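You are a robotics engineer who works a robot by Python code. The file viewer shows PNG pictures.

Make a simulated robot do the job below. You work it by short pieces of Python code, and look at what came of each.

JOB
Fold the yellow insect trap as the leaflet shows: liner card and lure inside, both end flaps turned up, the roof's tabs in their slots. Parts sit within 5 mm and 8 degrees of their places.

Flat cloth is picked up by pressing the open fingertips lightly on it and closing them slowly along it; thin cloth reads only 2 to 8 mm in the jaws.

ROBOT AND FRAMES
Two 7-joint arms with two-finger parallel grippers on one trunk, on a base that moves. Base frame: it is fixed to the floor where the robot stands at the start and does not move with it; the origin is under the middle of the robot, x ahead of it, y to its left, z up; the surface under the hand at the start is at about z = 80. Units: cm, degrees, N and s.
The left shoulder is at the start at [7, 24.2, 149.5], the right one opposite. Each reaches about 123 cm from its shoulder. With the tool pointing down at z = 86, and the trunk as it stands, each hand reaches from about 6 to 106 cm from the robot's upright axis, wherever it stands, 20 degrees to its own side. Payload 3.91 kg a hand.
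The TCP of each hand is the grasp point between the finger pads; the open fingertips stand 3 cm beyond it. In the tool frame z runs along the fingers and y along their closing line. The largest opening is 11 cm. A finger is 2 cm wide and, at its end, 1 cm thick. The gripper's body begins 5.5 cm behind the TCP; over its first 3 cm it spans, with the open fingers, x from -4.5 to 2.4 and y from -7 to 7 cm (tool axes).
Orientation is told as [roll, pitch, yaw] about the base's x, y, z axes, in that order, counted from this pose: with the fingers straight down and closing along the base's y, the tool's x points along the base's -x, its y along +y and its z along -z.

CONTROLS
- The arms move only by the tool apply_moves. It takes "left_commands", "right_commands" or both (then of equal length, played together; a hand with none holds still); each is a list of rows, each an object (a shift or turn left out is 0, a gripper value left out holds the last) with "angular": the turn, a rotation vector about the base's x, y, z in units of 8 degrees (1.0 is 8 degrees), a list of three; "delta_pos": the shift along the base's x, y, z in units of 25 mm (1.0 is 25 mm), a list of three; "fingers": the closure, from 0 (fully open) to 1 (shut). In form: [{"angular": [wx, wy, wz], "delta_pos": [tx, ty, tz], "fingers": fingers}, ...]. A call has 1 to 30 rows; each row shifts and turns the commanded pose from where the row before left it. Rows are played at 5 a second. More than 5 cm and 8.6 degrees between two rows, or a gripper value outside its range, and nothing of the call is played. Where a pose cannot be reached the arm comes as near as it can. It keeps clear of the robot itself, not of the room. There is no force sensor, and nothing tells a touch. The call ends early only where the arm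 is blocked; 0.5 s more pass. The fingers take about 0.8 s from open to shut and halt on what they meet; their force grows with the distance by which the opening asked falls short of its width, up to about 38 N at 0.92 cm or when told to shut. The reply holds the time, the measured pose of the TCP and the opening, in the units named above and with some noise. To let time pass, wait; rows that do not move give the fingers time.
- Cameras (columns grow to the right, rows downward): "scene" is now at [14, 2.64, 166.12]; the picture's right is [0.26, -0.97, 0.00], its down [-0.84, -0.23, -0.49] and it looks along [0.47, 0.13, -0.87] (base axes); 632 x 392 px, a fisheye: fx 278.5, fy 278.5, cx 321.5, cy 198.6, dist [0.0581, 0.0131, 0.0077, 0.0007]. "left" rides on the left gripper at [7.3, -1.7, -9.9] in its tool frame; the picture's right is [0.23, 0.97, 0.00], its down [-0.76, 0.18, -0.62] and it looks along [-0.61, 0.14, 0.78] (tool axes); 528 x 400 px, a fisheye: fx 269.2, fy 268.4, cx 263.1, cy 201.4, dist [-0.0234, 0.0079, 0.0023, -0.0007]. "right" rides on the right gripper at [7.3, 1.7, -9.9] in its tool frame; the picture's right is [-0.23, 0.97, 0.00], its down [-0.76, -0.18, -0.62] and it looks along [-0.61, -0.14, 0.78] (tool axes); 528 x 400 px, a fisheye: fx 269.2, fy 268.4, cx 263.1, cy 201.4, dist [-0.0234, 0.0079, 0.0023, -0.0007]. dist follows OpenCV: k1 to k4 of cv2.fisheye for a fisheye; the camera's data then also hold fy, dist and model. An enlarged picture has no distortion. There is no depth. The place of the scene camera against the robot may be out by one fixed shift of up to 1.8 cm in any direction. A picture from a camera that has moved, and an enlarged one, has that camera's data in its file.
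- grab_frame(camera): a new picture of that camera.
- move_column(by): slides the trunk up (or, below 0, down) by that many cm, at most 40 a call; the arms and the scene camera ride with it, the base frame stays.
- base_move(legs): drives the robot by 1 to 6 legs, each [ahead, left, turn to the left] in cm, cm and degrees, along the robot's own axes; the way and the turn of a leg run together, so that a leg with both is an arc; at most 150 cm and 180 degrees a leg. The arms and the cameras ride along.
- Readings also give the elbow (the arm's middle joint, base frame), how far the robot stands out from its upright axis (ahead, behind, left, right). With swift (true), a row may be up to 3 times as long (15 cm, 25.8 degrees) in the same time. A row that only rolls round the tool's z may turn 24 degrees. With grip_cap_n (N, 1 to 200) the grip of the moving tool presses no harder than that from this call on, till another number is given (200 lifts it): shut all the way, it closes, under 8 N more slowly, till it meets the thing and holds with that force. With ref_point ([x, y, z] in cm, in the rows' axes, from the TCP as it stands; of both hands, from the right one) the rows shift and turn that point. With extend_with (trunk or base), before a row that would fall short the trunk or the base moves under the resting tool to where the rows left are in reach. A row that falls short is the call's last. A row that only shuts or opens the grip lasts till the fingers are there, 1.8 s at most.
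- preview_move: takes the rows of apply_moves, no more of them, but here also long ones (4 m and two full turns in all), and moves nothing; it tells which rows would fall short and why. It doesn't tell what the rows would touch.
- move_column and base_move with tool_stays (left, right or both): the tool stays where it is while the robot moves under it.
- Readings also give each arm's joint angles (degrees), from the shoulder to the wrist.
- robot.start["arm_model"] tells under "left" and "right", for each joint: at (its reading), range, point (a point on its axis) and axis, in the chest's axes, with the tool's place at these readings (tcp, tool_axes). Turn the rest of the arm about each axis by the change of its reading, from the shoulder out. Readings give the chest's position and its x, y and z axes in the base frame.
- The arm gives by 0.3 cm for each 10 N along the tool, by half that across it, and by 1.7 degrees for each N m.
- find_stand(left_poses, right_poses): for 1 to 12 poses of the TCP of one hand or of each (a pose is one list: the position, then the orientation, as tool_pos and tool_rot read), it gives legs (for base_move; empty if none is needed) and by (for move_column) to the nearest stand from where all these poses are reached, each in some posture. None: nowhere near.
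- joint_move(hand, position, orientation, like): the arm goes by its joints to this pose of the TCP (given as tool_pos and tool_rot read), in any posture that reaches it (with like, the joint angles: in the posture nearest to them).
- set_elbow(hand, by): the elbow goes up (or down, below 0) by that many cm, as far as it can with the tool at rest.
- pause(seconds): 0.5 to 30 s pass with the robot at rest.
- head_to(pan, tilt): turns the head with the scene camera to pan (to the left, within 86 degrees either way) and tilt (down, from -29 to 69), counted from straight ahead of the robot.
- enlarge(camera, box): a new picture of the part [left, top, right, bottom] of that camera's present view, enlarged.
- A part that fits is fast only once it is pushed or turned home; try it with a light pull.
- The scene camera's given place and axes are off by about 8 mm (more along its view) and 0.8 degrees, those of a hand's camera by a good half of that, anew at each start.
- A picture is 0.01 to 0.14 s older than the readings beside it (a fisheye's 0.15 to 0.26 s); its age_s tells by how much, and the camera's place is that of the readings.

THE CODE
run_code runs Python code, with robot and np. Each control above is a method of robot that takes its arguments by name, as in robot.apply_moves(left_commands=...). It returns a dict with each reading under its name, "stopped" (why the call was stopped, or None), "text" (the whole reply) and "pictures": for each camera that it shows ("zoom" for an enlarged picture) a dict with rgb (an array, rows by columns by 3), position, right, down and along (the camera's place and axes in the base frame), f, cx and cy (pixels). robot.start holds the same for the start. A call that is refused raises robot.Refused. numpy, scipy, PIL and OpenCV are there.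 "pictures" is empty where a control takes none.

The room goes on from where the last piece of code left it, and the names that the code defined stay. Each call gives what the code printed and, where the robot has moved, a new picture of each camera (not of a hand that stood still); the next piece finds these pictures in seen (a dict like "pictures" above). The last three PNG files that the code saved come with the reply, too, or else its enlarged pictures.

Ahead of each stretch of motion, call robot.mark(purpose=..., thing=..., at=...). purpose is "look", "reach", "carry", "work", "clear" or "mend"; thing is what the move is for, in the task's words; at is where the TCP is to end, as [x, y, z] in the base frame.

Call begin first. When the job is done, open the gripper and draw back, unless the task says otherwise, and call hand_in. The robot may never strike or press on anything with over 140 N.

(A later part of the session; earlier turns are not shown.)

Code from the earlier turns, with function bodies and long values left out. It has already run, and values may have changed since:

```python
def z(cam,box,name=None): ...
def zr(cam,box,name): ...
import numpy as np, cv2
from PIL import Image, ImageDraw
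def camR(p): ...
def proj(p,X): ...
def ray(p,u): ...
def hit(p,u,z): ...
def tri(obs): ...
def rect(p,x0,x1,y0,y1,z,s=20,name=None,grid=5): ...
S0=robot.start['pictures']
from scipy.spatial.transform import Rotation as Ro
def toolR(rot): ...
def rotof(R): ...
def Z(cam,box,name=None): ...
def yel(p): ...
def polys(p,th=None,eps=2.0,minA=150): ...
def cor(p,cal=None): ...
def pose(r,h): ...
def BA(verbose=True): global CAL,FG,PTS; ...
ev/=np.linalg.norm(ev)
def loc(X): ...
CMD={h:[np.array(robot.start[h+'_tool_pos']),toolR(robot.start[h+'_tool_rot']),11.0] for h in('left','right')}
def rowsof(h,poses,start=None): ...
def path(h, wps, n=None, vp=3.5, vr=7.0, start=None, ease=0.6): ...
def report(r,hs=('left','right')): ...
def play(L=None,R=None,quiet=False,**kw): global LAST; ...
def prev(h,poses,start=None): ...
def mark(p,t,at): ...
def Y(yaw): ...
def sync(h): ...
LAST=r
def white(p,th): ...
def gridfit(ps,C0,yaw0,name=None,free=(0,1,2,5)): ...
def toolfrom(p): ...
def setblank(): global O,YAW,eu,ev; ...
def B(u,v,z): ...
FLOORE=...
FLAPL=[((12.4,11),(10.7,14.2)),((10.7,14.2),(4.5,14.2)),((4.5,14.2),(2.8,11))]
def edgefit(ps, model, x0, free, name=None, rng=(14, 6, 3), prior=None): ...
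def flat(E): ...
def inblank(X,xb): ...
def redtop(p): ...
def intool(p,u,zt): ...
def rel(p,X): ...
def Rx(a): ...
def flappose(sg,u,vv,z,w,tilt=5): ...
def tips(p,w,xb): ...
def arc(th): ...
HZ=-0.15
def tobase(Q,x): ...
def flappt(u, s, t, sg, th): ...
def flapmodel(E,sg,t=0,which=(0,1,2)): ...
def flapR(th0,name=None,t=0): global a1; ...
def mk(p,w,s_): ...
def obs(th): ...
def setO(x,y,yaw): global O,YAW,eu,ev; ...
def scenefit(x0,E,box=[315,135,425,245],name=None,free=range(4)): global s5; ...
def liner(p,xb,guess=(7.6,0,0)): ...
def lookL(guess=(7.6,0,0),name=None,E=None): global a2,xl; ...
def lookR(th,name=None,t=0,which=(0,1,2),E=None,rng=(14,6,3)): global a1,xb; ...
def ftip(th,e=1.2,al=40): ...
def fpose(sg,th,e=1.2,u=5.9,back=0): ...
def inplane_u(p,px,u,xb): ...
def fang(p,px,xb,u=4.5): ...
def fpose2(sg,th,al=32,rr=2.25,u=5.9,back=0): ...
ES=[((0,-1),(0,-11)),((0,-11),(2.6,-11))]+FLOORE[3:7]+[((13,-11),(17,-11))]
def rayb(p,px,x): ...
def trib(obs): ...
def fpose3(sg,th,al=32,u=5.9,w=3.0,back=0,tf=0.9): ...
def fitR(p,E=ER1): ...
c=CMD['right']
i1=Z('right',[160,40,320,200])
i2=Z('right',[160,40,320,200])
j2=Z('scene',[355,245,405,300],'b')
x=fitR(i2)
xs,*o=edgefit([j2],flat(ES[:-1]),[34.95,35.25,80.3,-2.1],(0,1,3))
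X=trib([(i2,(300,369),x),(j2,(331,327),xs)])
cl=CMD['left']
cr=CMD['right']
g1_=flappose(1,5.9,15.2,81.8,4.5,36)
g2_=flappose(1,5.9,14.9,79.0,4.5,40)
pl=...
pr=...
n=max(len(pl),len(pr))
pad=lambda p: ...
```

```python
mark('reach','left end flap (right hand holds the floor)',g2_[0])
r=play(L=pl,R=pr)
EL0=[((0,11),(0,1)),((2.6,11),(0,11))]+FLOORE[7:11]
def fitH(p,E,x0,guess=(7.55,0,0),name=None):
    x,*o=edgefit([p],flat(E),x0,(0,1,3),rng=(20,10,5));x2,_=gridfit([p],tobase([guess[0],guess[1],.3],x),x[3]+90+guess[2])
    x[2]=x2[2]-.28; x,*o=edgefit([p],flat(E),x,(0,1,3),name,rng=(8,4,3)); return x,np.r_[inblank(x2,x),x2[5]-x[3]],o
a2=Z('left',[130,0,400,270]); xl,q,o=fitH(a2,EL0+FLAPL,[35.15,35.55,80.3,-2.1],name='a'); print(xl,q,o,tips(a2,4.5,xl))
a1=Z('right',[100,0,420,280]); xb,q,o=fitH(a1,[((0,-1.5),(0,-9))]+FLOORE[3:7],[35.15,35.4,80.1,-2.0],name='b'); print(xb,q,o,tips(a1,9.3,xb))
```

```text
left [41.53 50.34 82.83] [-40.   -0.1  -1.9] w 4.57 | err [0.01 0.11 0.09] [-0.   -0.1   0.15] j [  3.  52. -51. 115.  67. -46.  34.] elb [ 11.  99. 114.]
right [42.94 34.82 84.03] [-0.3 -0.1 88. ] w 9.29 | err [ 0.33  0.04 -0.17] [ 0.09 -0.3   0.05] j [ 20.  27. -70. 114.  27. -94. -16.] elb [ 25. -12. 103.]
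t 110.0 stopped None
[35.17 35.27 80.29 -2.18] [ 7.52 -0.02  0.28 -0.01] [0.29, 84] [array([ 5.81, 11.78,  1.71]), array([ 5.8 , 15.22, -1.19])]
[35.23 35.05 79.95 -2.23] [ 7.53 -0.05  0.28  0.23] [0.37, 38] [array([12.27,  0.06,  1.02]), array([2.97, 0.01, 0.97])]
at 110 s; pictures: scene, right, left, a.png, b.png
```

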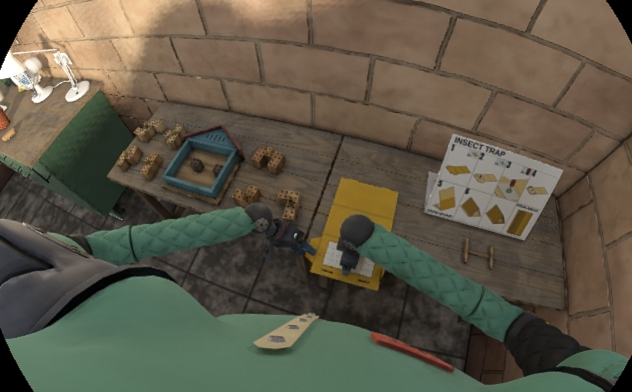

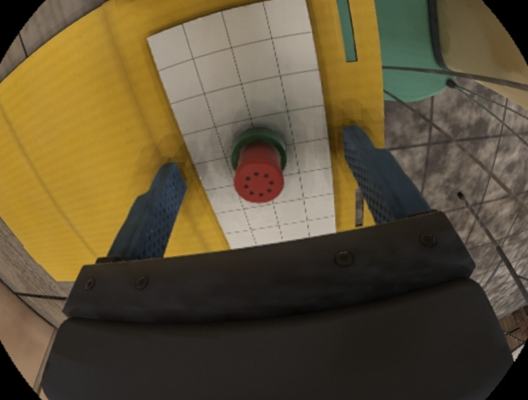

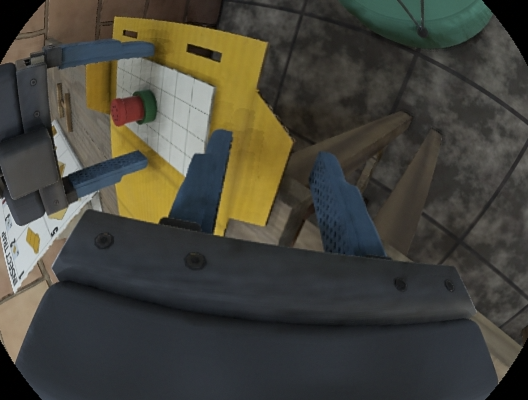

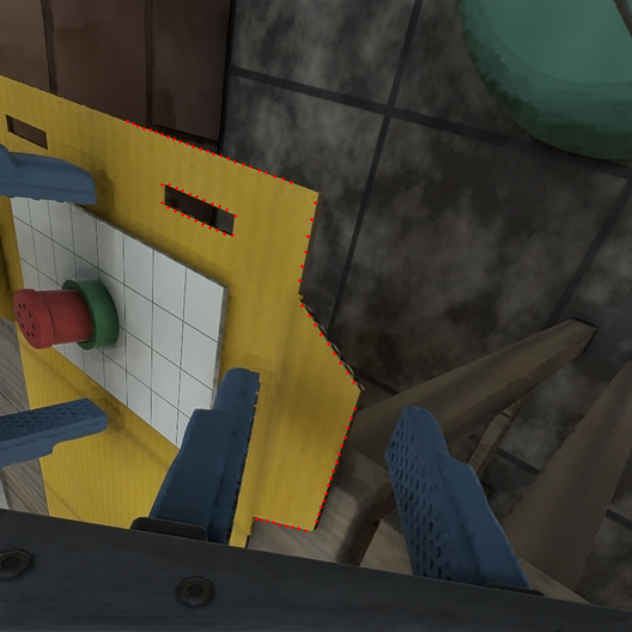

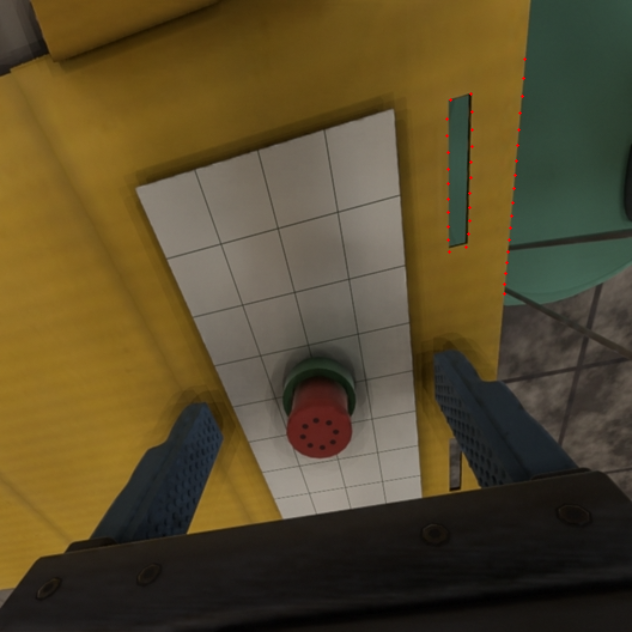

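```python
cr=CMD['right']
r=play(R=path('right',[(cr[0]+[0,0,-1.35],None,None)],n=3))
def offL(p): return [p[0]-0.2*ev,p[1],p[2]]
pl=[fpose(1,0,back=1.0)]+[fpose(1,t) for t in(0,10,23,37,50)]+[fpose2(1,t,al) for t,al in((66,38),(84,35))]+[fpose3(1,t,w=w) for t,w in((100,4.0),(117,3.5),(133,3),(147,3),(157,3),(164,3),(168,3))]
mark('work','left end flap',pl[-1][0])
r=play(L=[offL(p) for p in pl])
i1=Z('left',[208,40,368,200],'a'); j2=Z('scene',[295,230,345,285],'b')
```

```text
right [42.74 34.87 83.3 ] [-0.3 -0.1 88. ] w 9.29 | err [0.13 0.09 0.45] [ 0.09 -0.3   0.05] j [ 19.  27. -70. 113.  27. -93. -16.] elb [ 25. -12. 103.]
t 110.8 stopped None
left [41.12 43.91 84.75] [-31.8  -0.3  -1.7] w 3.27 | err [-0.16  0.25  0.24] [ 0.19 -0.31  0.35] j [  6.  46. -54. 119.  50. -58.  49.] elb [ 13.  94. 110.]
t 114.6 stopped None
at 115 s; pictures: scene, right, left, a.png, b.png
```

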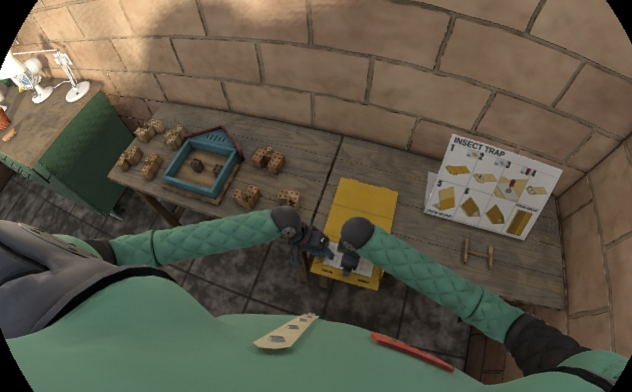

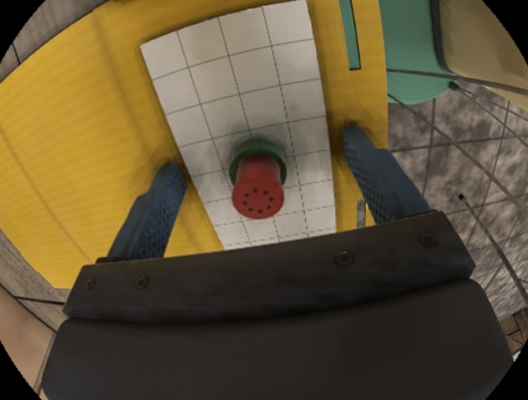

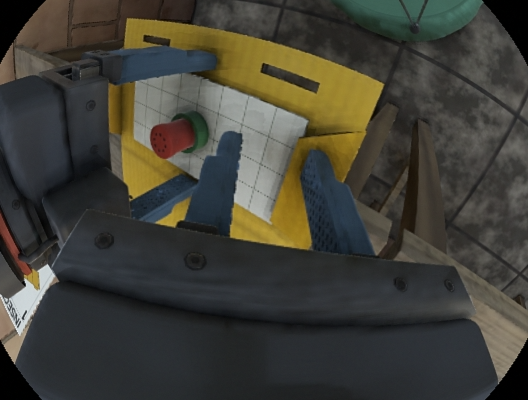

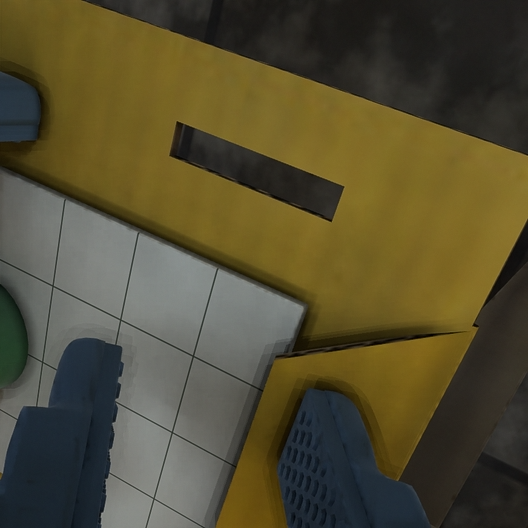

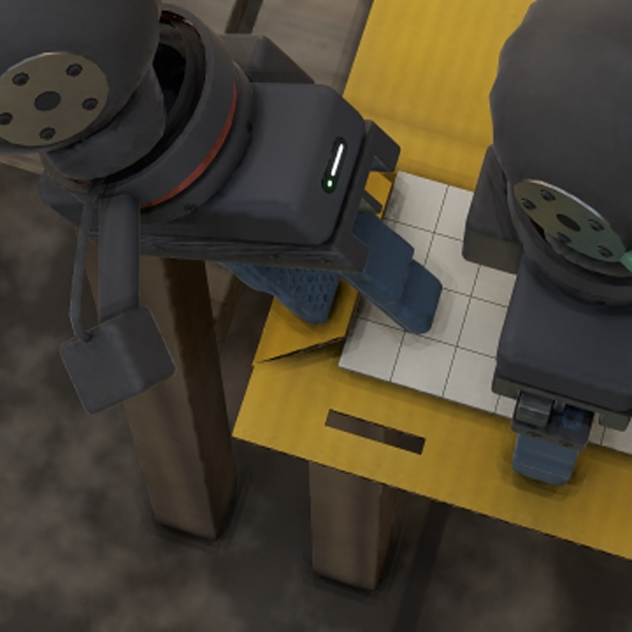

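```python
x,q,o=fitH(i1,EL0,[35.15,35.45,80.3,-2.1]); print(x,q,o,fang(i1,(277,356),x),tips(i1,3.2,x)[1])
xs,*o=edgefit([j2],flat(EL0),[34.95,35.2,80.3,-2.1],(0,1,3)); print(xs,o,fang(j2,(344,339),xs))
X=trib([(i1,(277,356),x),(j2,(344,339),xs)]); print(X,np.degrees(np.arctan2(X[2]+.15,X[1]-11)))
```

```text
[35.14 35.21 80.31 -2.22] [ 7.51 -0.02  0.28 -0.19] [0.07, 50] (np.float64(164.3), np.float64(3.16)) [5.76 8.68 1.06]
[35.05 35.16 80.3  -2.02] [0.12, 53] (np.float64(166.0), np.float64(3.05))
[4.42 8.01 0.88] 161.01877320209428
at 115 s; pictures: none, as the robot has not moved
```

```python
c=CMD['left']
r=play(L=[[c[0]+[0,0,-.2],c[1],3.0]]*2,quiet=True)
i1=Z('left',[208,40,368,200])
mark('clear','left end flap',fpose3(1,80,back=.8)[0])
r=play(L=[offL(fpose3(1,t,back=b)) for t,b in((158,0),(145,0),(126,0),(106,0),(88,0.2),(80,0.8))])
i2=Z('left',[208,40,368,200]); j2=Z('scene',[295,230,345,285],'b'); Image.fromarray(np.hstack([i1['rgb'],i2['rgb']])).save('a.png')
```

```text
left [41.31 47.53 85.7 ] [-32.2   0.   -1.7] w 3.01 | err [-0.11 -0.06  0.02] [-0.2   0.01  0.35] j [  6.  50. -53. 120.  54. -56.  47.] elb [ 13.  97. 113.]
t 118.1 stopped None
at 118 s; pictures: scene, left, b.png, a.png
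```

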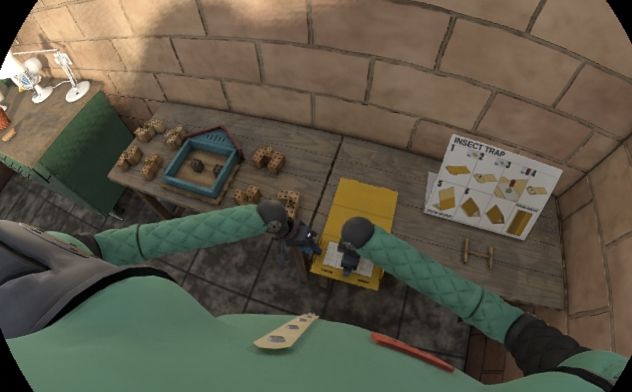

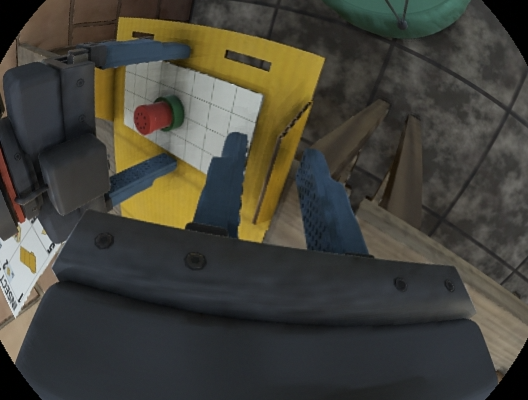

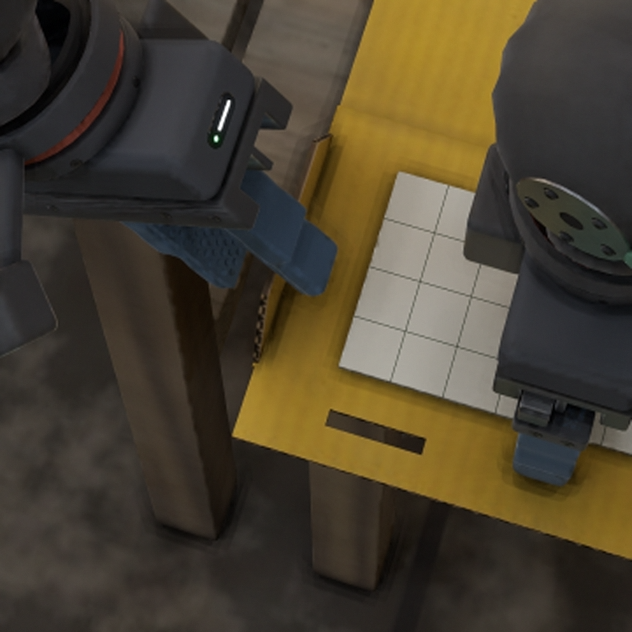

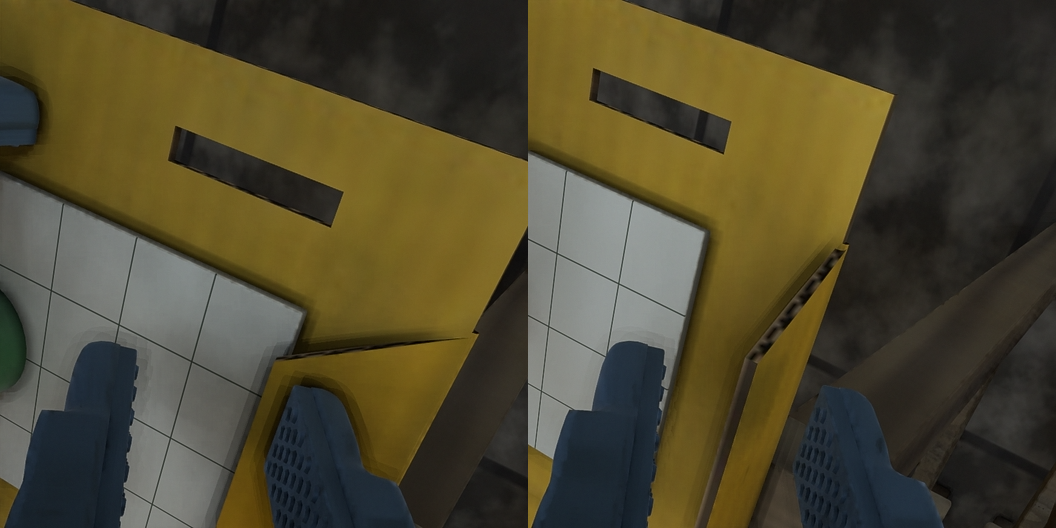

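```python
x,q,o=fitH(i1,EL0,[35.15,35.3,80.3,-2.1]); print(x,q,o,fang(i1,(275,358),x))
x,q,o=fitH(i2,EL0,[35.15,35.3,80.3,-2.1]); print(x,q,o,fang(i2,(223,361),x))
xs,*o=edgefit([j2],flat(EL0),[34.95,35.2,80.3,-2.1],(0,1,3)); print(xs,o,fang(j2,(265,296),xs))
X=trib([(i2,(223,361),x),(j2,(265,296),xs)]); print(X,np.degrees(np.arctan2(X[2]+.15,X[1]-11)))
st=Z('scene',[220,135,420,300],'a')
rect(cor(st),30,98,8,88,80.0,11,'b')
print(LAST['text'])
```

```text
[35.1  35.19 80.25 -2.14] [ 7.51 -0.02  0.28 -0.22] [0.09, 50] (np.float64(167.7), np.float64(3.21))
[35.19 35.14 80.34 -2.1 ] [ 7.5  -0.03  0.28 -0.16] [0.69, 42] (np.float64(88.9), np.float64(3.16))
[35.07 35.18 80.3  -1.96] [0.11, 52] (np.float64(88.9), np.float64(3.1))
[ 4.49 11.06  3.01] 88.96087342679128
t: 118.1
left_tool_pos: [41.31, 47.53, 85.7]
left_tool_rot: [-32.2, 0.0, -1.7]
left_width: 3.01
left_joint angles: [5.5, 49.6, -52.8, 120.1, 53.9, -55.9, 47.2]
left_elbow: [12.84, 97.34, 112.75]
right_tool_pos: [42.78, 34.9, 83.3]
right_tool_rot: [-0.4, -0.2, 88.1]
right_width: 9.29
right_joint angles: [19.4, 27.4, -70.0, 112.8, 26.9, -92.6, -16.6]
right_elbow: [24.4, -12.39, 103.0]
left joints allow a turn about the tool's z of: [300.0, -170.0]
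trunk travel left (down, up): [-94.0, 0.0]
robot x, y, heading: [0.03, 33.33, 0.1]
stands out: [48.9, 27.0, 73.2, 54.5]
chest position: [0.7, 34.11, 149.42]
chest axes: [[1.0, -0.0007, -0.0046], [0.0007, 1.0, -0.0017], [0.0046, 0.0017, 1.0]]
head pan, tilt: [15.1, 60.5]
at 118 s; pictures: a.png, b.png
```

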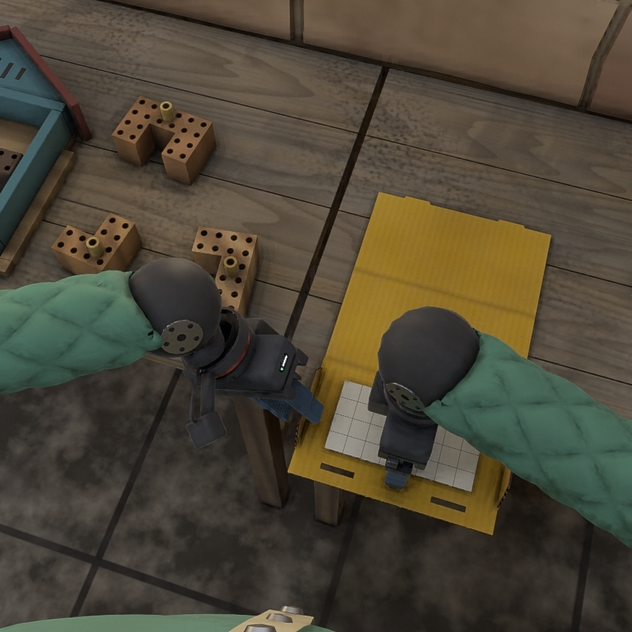

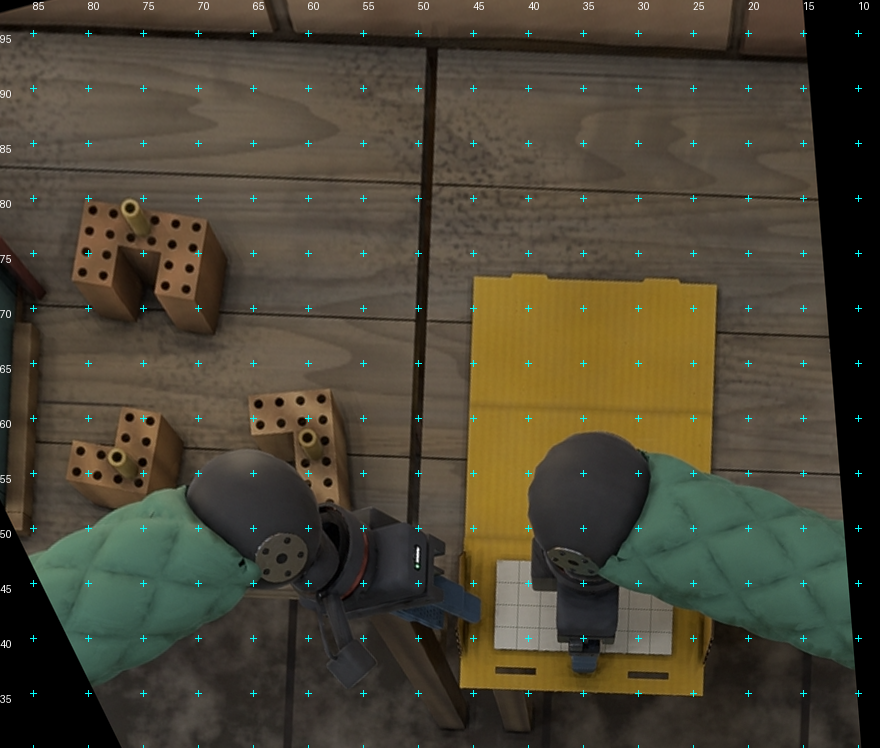

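```python
def Rv(a): return Ro.from_rotvec(np.radians(a)*ev).as_matrix()
def Rz(a): return Ro.from_euler('z',a,degrees=True).as_matrix()
def tippose(u,v,z,R,w,ty=0): return [B(u,v,z)-R@np.array([0,ty,3]),R,w]
# the room's wall: mortar crossings seen from the two robot stands
w1=Z('scene',[280,60,400,160],'a'); 
Image.fromarray(S0['scene']['rgb'][40:160,220:380]).resize((800,600),Image.BICUBIC).save('b.png')
setO(52,35.2,-2.1)
RS=lambda t: Rv(t)@Y(YAW-90)
print((RS(45)[:,2]).round(2))
for ps in ([tippose(31,9,80.8,Rx(-45)@Y(YAW),0)],[tippose(22,8,98,Rz(-45)@Rx(-45)@Y(YAW),0)],[tippose(10,0,94,RS(45),10)],[tippose(9,0,89,RS(30),10)],[tippose(7.6,0,83.6,RS(0),8)]):
    q=robot.find_stand(left_poses=[[*map(float,p[0]),*map(float,rotof(p[1]))] for p in ps]); print(q['text'] if isinstance(q,dict) else q)
setO(35.1,35.2,-2.1)
```

```text
[-0.71  0.03 -0.71]
legs: []
by: -20.0
legs: []
by: -10.0
legs: []
by: -10.0
legs: []
by: 0.0
legs: []
by: 0.0
at 118 s; pictures: scene, a.png, b.png
```

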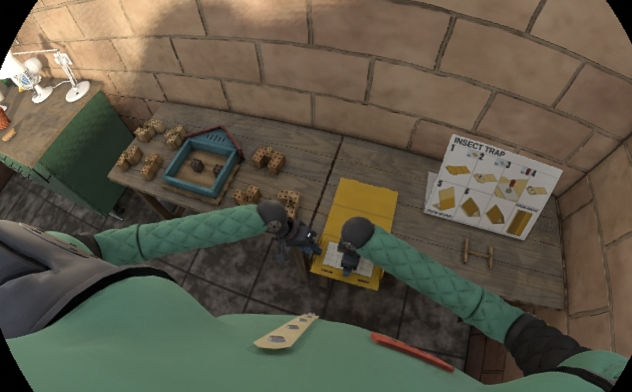

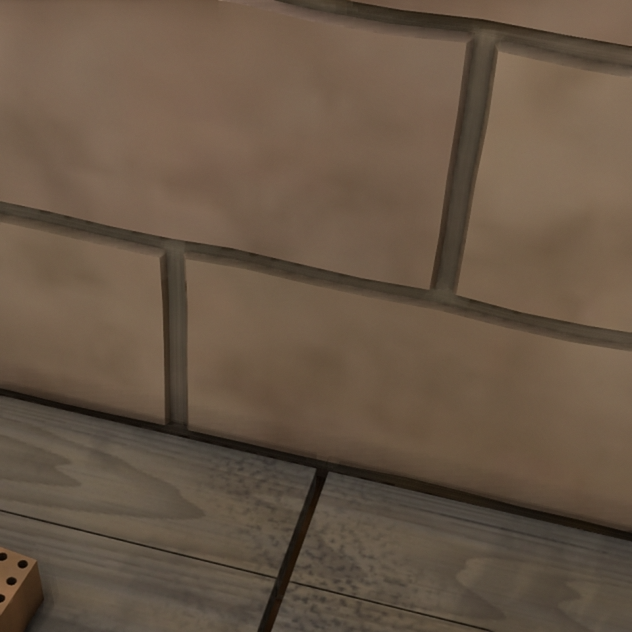

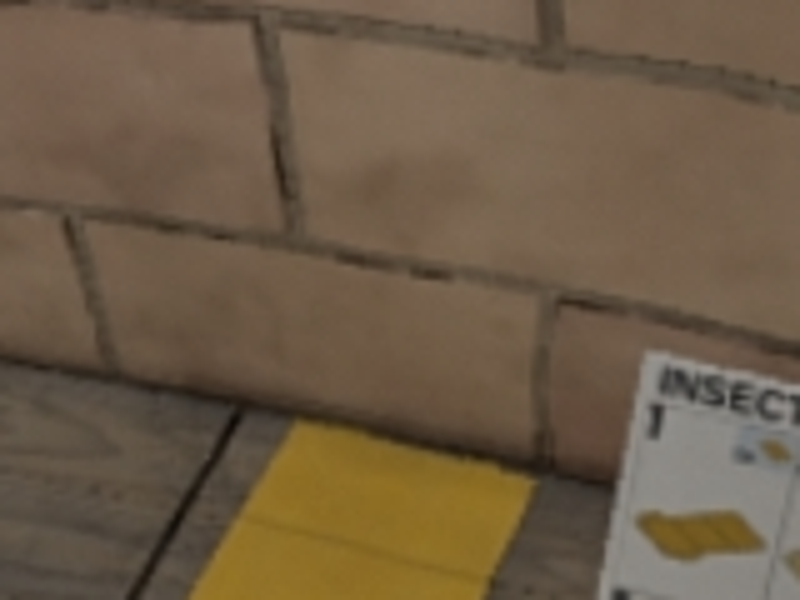

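```python
for a,b in(((443,297),(279,87.6)),((175,247),(234.4,82.2))): print(tri([(cor(w1),a),(cor(S0['scene']),b)]))
def fs(h,p):
    q=robot.find_stand(**{h+'_poses':[[*map(float,p[0]),*map(float,rotof(p[1]))]]}); return q.get('legs'),q.get('by')
for u in(28,32,36,40,44,48):
    print(35+u,[fs('left',tippose(u,9,80.8,Rz(-y)@Rx(-45)@Y(YAW),0)) for y in(-30,-15,0)])
for u in(20,24,28,32):
    print(35+u,[fs('left',tippose(u,0,94,RS(t),10)) for t in(30,38,45)])
```

```text
(array([93.77, 41.2 , 99.97]), [0.06, 0.06])
(array([95.53, 61.78, 98.55]), [0.0, 0.0])
63 [([], 0.0), ([], 0.0), ([], 0.0)]
67 [([], 0.0), ([], 0.0), ([], 0.0)]
71 [([], 0.0), ([], 0.0), ([], 0.0)]
75 [([], 0.0), ([], 0.0), ([], -10.0)]
79 [([], 0.0), ([], -10.0), ([], -20.0)]
83 [([], -10.0), ([], -20.0), ([], -20.0)]
55 [([], 0.0), ([], 0.0), ([], 0.0)]
59 [([], 0.0), ([], 0.0), ([], 0.0)]
63 [([], 0.0), ([], 0.0), ([], -10.0)]
67 [([], 0.0), ([], -10.0), ([[7.5, 0.0, 0.0]], 0.0)]
at 118 s; pictures: scene
```

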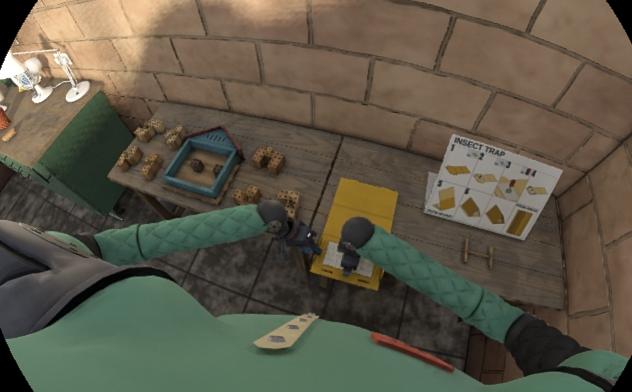

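```python
RW=Rx(-45)@Y(YAW)
cl=CMD['left']
mark('reach','wall and roof panels',B(31,15,83))
pl=path('left',[(cl[0]+[0,0.8,2.5],None,2.0),tippose(14,13,90.5,Rx(-38)@Y(YAW),0.5),tippose(26,12.8,89,Rx(-43)@Y(YAW),0),tippose(31,12.8,85,RW,0)],vp=3.0)
print(len(pl)); prev('left',pl)
r=play(L=pl,grip_cap_n=200)
r=robot.move_column(by=-16,tool_stays='both'); LAST=r; report(r); print(r['text'])
```

```text
12
every row is in reach
left [66.45 48.75 87.08] [-45.   0.  -2.] w 0.03 | err [-0.18 -0.23 -0.04] [-0.  -0.   0.1] j [ 22.  39. -46.  94.  84. -60.  21.] elb [ 26.  90. 110.]
t 121.0 stopped None
left [66.34 48.85 87.19] [-44.9   0.1  -2. ] w 0.03 | err [-0.29 -0.13  0.07] [0.1 0.1 0.1] j [ 27.  45. -44. 108.  86. -66.  35.] elb [28. 94. 99.]
right [42.74 34.83 83.35] [-0.4  0.  87.9] w 9.29 | err [0.13 0.05 0.5 ] [-0.01 -0.4  -0.05] j [  24.   26.  -65.  127.   34. -110.  -12.] elb [ 29. -11.  89.]
t 124.0 stopped None
t: 124.0
left_tool_pos: [66.34, 48.85, 87.19]
left_tool_rot: [-44.9, 0.1, -2.0]
left_width: 0.03
left_joint angles: [27.3, 44.8, -44.1, 107.5, 85.7, -66.2, 35.0]
left_elbow: [27.83, 94.02, 99.15]
right_tool_pos: [42.74, 34.83, 83.35]
right_tool_rot: [-0.4, 0.0, 87.9]
right_width: 9.29
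right_joint angles: [24.0, 26.4, -65.0, 127.2, 34.3, -109.6, -11.6]
right_elbow: [28.71, -11.28, 88.61]
trunk travel left (down, up): [-78.0, 16.0]
robot x, y, heading: [0.03, 33.33, 0.1]
stands out: [73.5, 27.0, 70.7, 54.0]
chest position: [0.93, 33.94, 133.4]
chest axes: [[1.0, -0.0008, -0.0063], [0.0008, 1.0, -0.0015], [0.0063, 0.0015, 1.0]]
head pan, tilt: [15.1, 60.5]
at 124 s; pictures: scene, left
```

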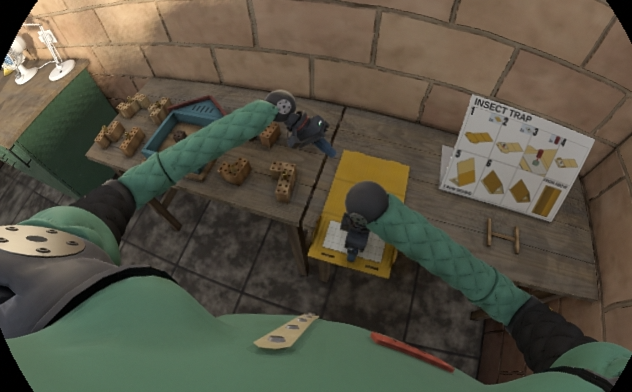

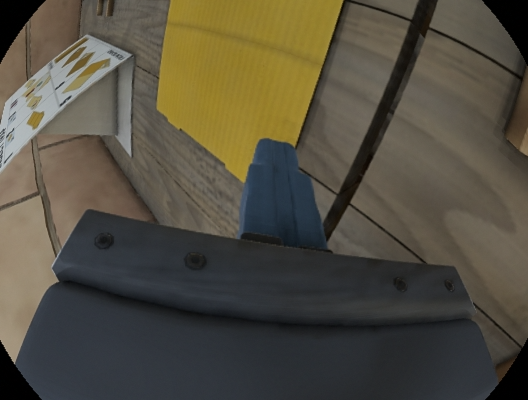

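```python
cr0=list(CMD['right']); PF=B(8.3,0,80.0)
def rock(a): return [PF+Rv(-a)@(cr0[0]+[0,0,.45]-PF)-[0,0,.38],Rv(-a)@cr0[1],cr0[2]]
mark('work','trap floor (rock it to raise the far panels)',rock(8)[0])
pl=path('left',[tippose(31,12.8,80.95,RW,0)],n=5)
r=play(L=pl,R=[rock(a) for a in(1,3,5,7,8)])
a2=Z('left',[130,0,400,270],'a'); s5=Z('scene',[295,140,425,290],'b'); a1=Z('right',[100,0,420,280],'c')
```

```text
left [66.36 48.84 83.13] [-44.9   0.   -2. ] w 0.03 | err [-0.27 -0.14  0.06] [ 0.1 -0.   0.1] j [ 26.  44. -45. 104.  85. -64.  32.] elb [27. 94. 98.]
right [42.5  34.71 83.19] [-8.4 -0.2 88. ] w 9.29 | err [ 0.34 -0.09  0.41] [ 0.19 -0.41  0.05] j [  27.   28.  -71.  129.   27. -106.   -8.] elb [ 30. -13.  90.]
t 125.4 stopped None
at 125 s; pictures: scene, right, left, a.png, b.png, c.png
```

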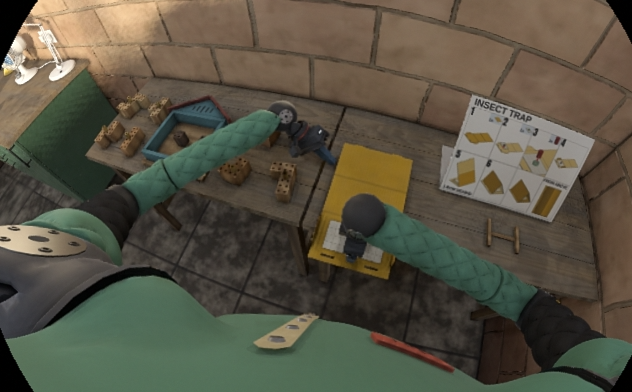

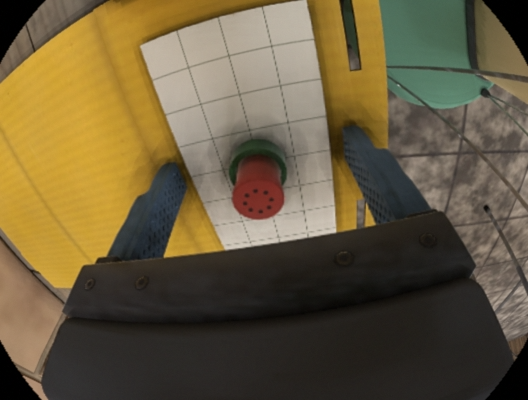

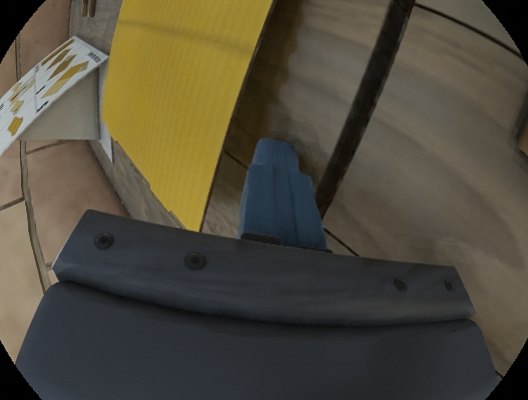

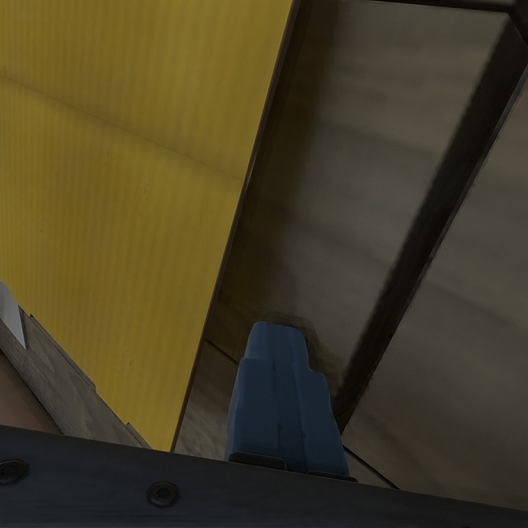

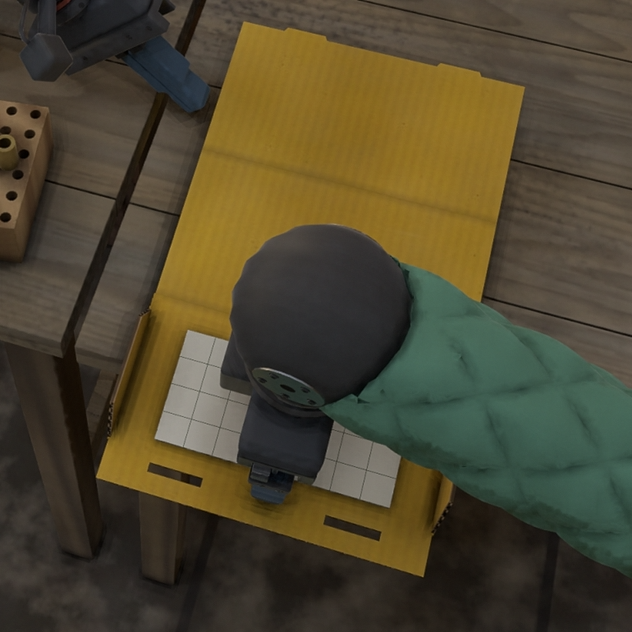

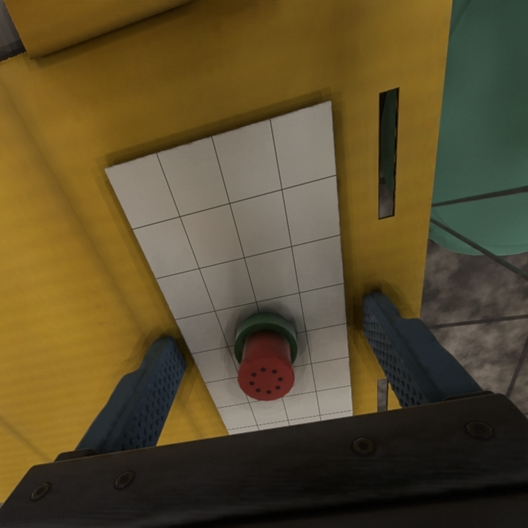

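```python
X,e=tri([(cor(a2),(243,178)),(cor(s5),(205,149))]); print(loc(X),e)
def peg(th,r=16.4,vv=9.8,drop=0):
    t=np.radians(th); return tippose(13.6+r*np.cos(t)+.15*np.sin(t)+1,vv+0.15,80.15+r*np.sin(t)-.15*np.cos(t)-2.6-drop,RW,0)
if X[2]>81.7:
    mark('work','wall panel',peg(50)[0])
    pl=[tippose(31,v_,80.95,RW,0) for v_ in(12,10.9,10.0)]+[peg(t) for t in(13,17,22,28,35,42,47,50)]
    pr=[rock(8)]*3+[rock(a) for a in(6,4,2,0)]
    pr[-1]=cr0
    r=play(L=pl,R=pr)
    a2=Z('left',[130,0,400,270],'a'); s5=Z('scene',[295,120,435,290],'b')
```

```text
[25.42 10.77  2.22] [0.1, 0.1]
left [60.56 46.33 92.08] [-44.8  -0.1  -1.9] w 0.03 | err [-0.22 -0.01 -0.06] [ 0.2  -0.11  0.2 ] j [ 26.  47. -44. 118.  83. -66.  44.] elb [ 26.  96. 100.]
right [42.7  34.73 83.26] [-0.8 -0.2 88.1] w 9.3 | err [ 0.09 -0.05  0.41] [ 0.17 -0.81  0.15] j [  28.   28.  -69.  127.   37. -107.   -8.] elb [ 32. -13.  91.]
t 128.0 stopped None
at 128 s; pictures: scene, right, left, a.png, b.png
```

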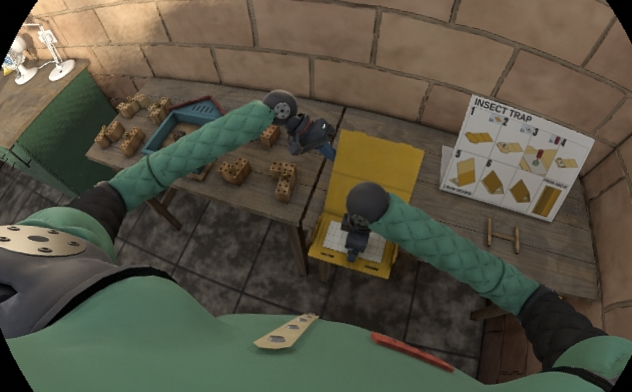

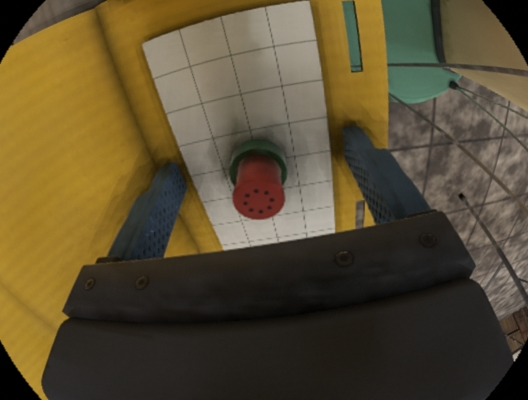

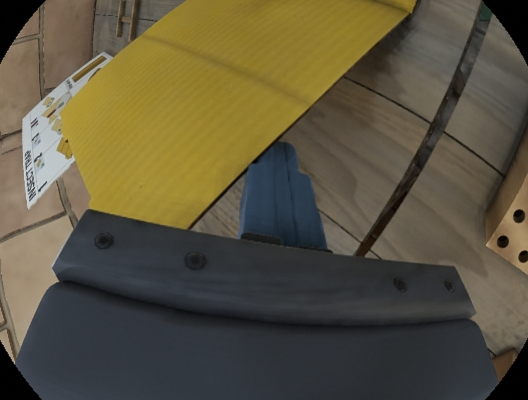

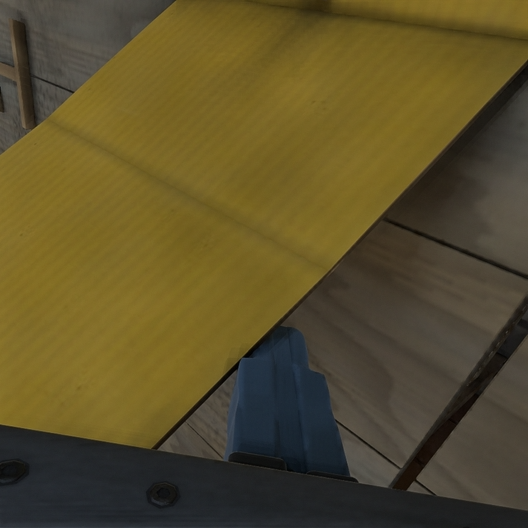

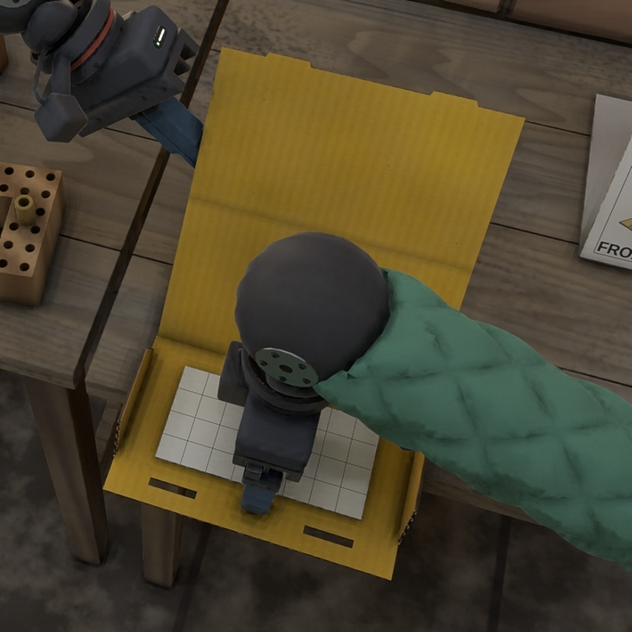

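```python
def wr(th1,th2,s,t=0.15):
    # point s along wall+roof from the wall crease, t towards the inner face; (u,z) from the floor's top
    a=np.radians(th1); p=np.array([13.6,HZ])
    if s>12: p=p+12*np.array([np.cos(a),np.sin(a)]); a+=np.radians(th2); s-=12
    return p+s*np.array([np.cos(a),np.sin(a)])+t*np.array([-np.sin(a),np.cos(a)])
def trapmodel(E,segs):
    # segs: ((s,v),(s,v),t)
    E=np.array(E,float).reshape(-1,2,2); E=np.concatenate([E,np.zeros(E.shape[:2]+(1,))],2)
    def m(x):
        S=[[[wr(x[4],x[5],s,t)[0],v,wr(x[4],x[5],s,t)[1]] for s,v in (a,b)] for a,b,t in segs]
        return tobase(np.concatenate([E,np.array(S)]),x)
    return m
EF=[((0,11),(0,-11))]+FLOORE[3:11]
SG=lambda t:[((1,11),(11.9,11),t),((12.1,11),(23.5,11),t),((12.1,-11),(23.5,-11),t),((23.5,-3.8),(23.5,3.8),t),((23.5,8.2),(23.5,11),t),((23.5,-11),(23.5,-8.2),t)]
xs,*o=edgefit([s5],flat(EF),[35.05,35.2,80.3,-2.1],(0,1,3)); print(xs,o)
def inplane_v(p,px,v,x):
    o,d=rayb(p,px,x); return o+d*(v-o[1])/d[1]
rg=inplane_v(a2,(328,272),11,xs+[.1,.15,0,0]); print(rg,np.degrees(np.arctan2(rg[2]+.15,rg[0]-13.6)))
xt,*o=edgefit([s5],trapmodel(EF,SG(.15)),[*xs,48,3],(4,5),'a',rng=(25,12,6,3)); print(xt,o)
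mark('clear','wall panel',peg(17)[0])
r=play(L=[peg(t) for t in(46,39,31,24,19)])
a2=Z('left',[130,0,400,270],'b'); s5=Z('scene',[295,120,435,290],'c')
```

```text
[ 287.36 5071.15   80.3    -2.86] [0.08, 91]
[-2685.02    11.    8573.38] 107.47198331661187
[ 287.36 5071.15   80.3    -2.86   48.      3.  ] [nan, 0]
left [65.55 46.04 84.8 ] [-45.    0.   -2.1] w 0.03 | err [-0.13 -0.12 -0.07] [-0. -0. -0.] j [ 26.  42. -45. 107.  83. -65.  36.] elb [28. 92. 98.]
t 129.5 stopped None
at 129 s; pictures: scene, left, a.png, b.png, c.png
```

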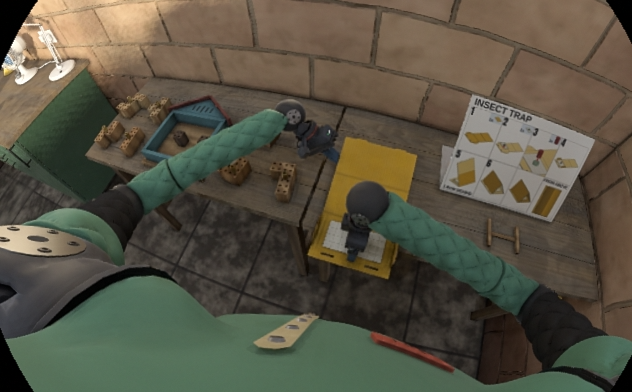

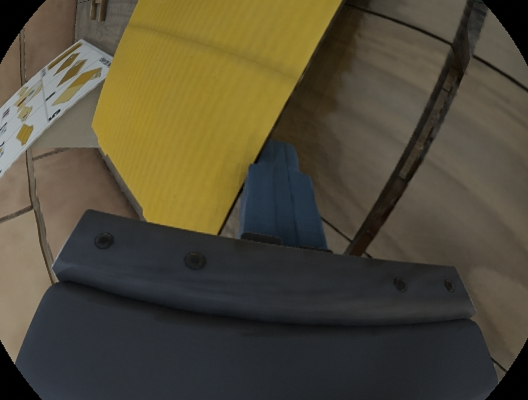

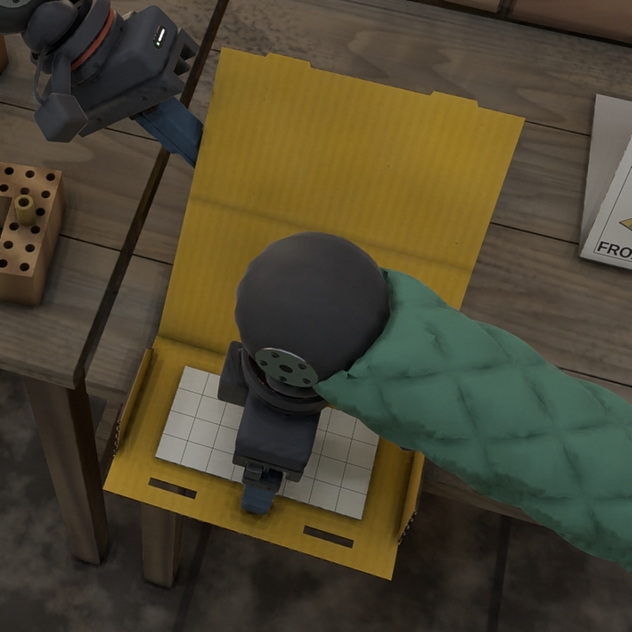

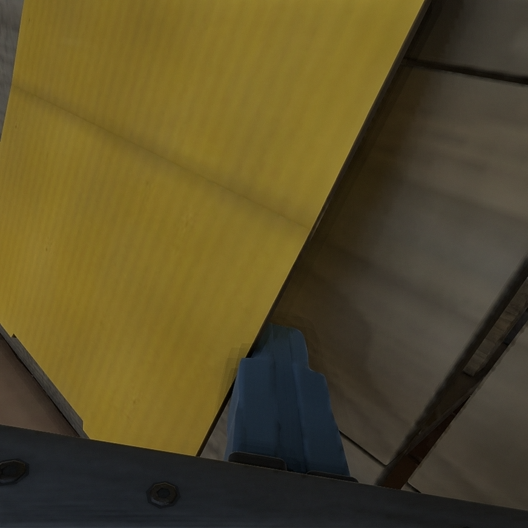

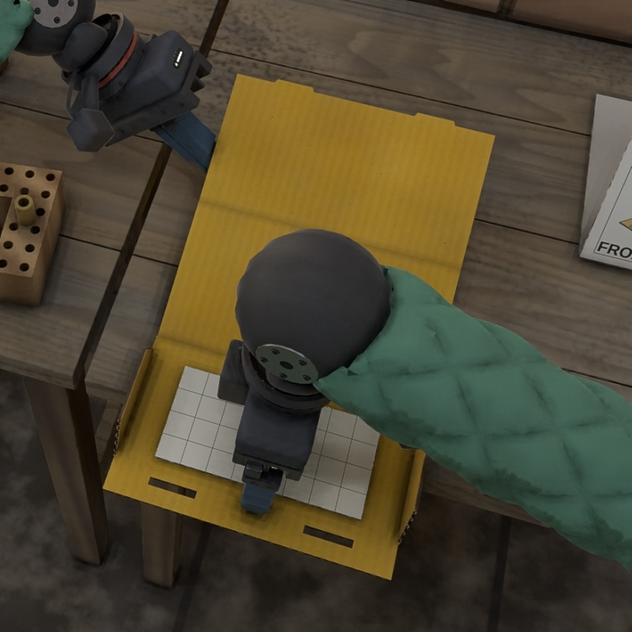

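```python
EF=FLOORE+[]
s5p=Image.open('a.png'); 
def efit(ps,model,x0,free,name=None,rng=(14,6,3)):
    # edgefit, but a run-away result is not taken
    x,*o=edgefit(ps,model,x0,free,name,rng)
    if not np.all(np.abs(x-np.array(x0))<np.array([3,3,2,8,30,40])[:len(x)]): print('fit lost'); return np.array(x0,float),o
    return x,o
xs,o=efit([s5],flat(EF),[35.0,35.15,80.3,-2.1],(0,1,3),rng=(10,5,3)); print(xs,o)
rg=inplane_v(a2,(311,229),11,xs+[.1,.15,0,0]); print(rg,np.degrees(np.arctan2(rg[2]+.15,rg[0]-13.6)))
xt,o=efit([s5],trapmodel(EF,SG(.15)),[*xs,19,0],(4,5),'a',rng=(25,12,6,3)); print(xt,o)
xt2,o=efit([a2],trapmodel([],SG(.15)[:3]+SG(.15)[4:]),xt,(0,1,4,5),'b',rng=(12,6,3)); print(xt2,o,tips(a2,0,xt2))
k=Z('left',[220,110,310,200],'c')
```

```text
[35.22 35.27 80.3  -2.94] [0.11, 103]
[24.78 11.    3.65] 18.75254562351644
[35.22 35.27 80.3  -2.94 18.61  3.58] [0.23, 220]
[35.03 35.48 80.3  -2.94 18.    1.48] [0.06, 31] [array([29.86, 10.07,  2.43]), array([29.86, 10.07,  2.43])]
at 129 s; pictures: a.png, b.png, c.png
```

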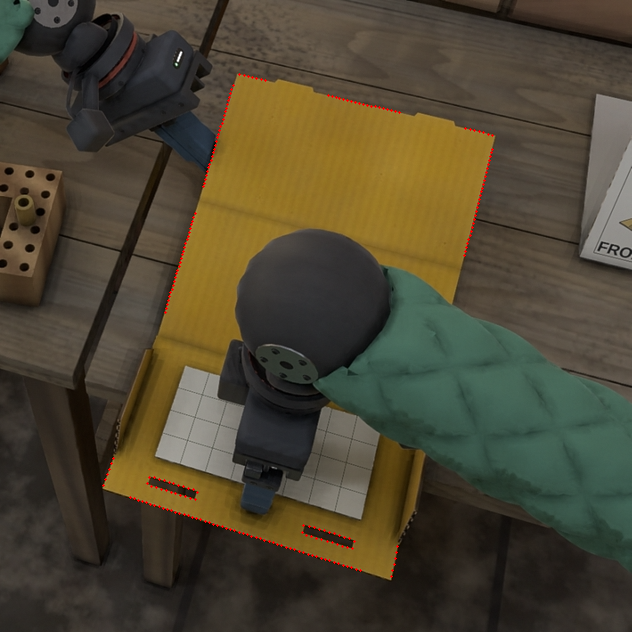

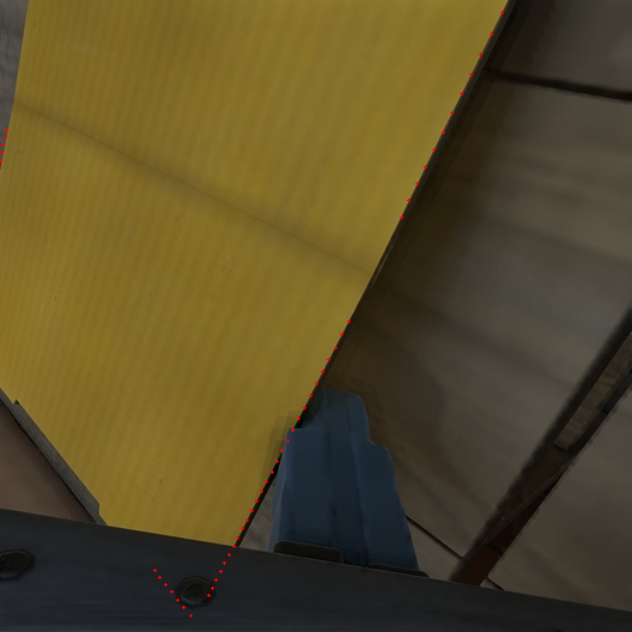

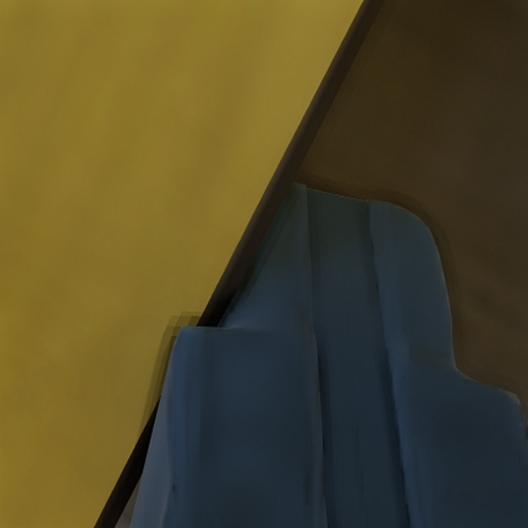

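```python
setO(35.22,35.3,-2.9); RW=Rx(-45)@Y(YAW)
r=play(L=path('left',[tippose(30.3,10.6,81.3,RW,0)],n=3))
a2=Z('left',[130,0,400,270],'b'); s5=Z('scene',[295,120,435,290])
xt,o=efit([s5],trapmodel(EF,SG(.15)),[*xs,16,2],(4,5),'a',rng=(25,12,6,3)); print(xt,o)
```

```text
left [65.89 46.26 83.3 ] [-45.    0.1  -2.7] w 0.03 | err [-0.23 -0.21 -0.12] [0.  0.1 0.2] j [ 26.  42. -46. 105.  83. -65.  34.] elb [28. 92. 97.]
t 130.4 stopped None
[35.22 35.27 80.3  -2.94 19.57 -0.56] [0.14, 221]
at 130 s; pictures: scene, left, b.png, a.png
```

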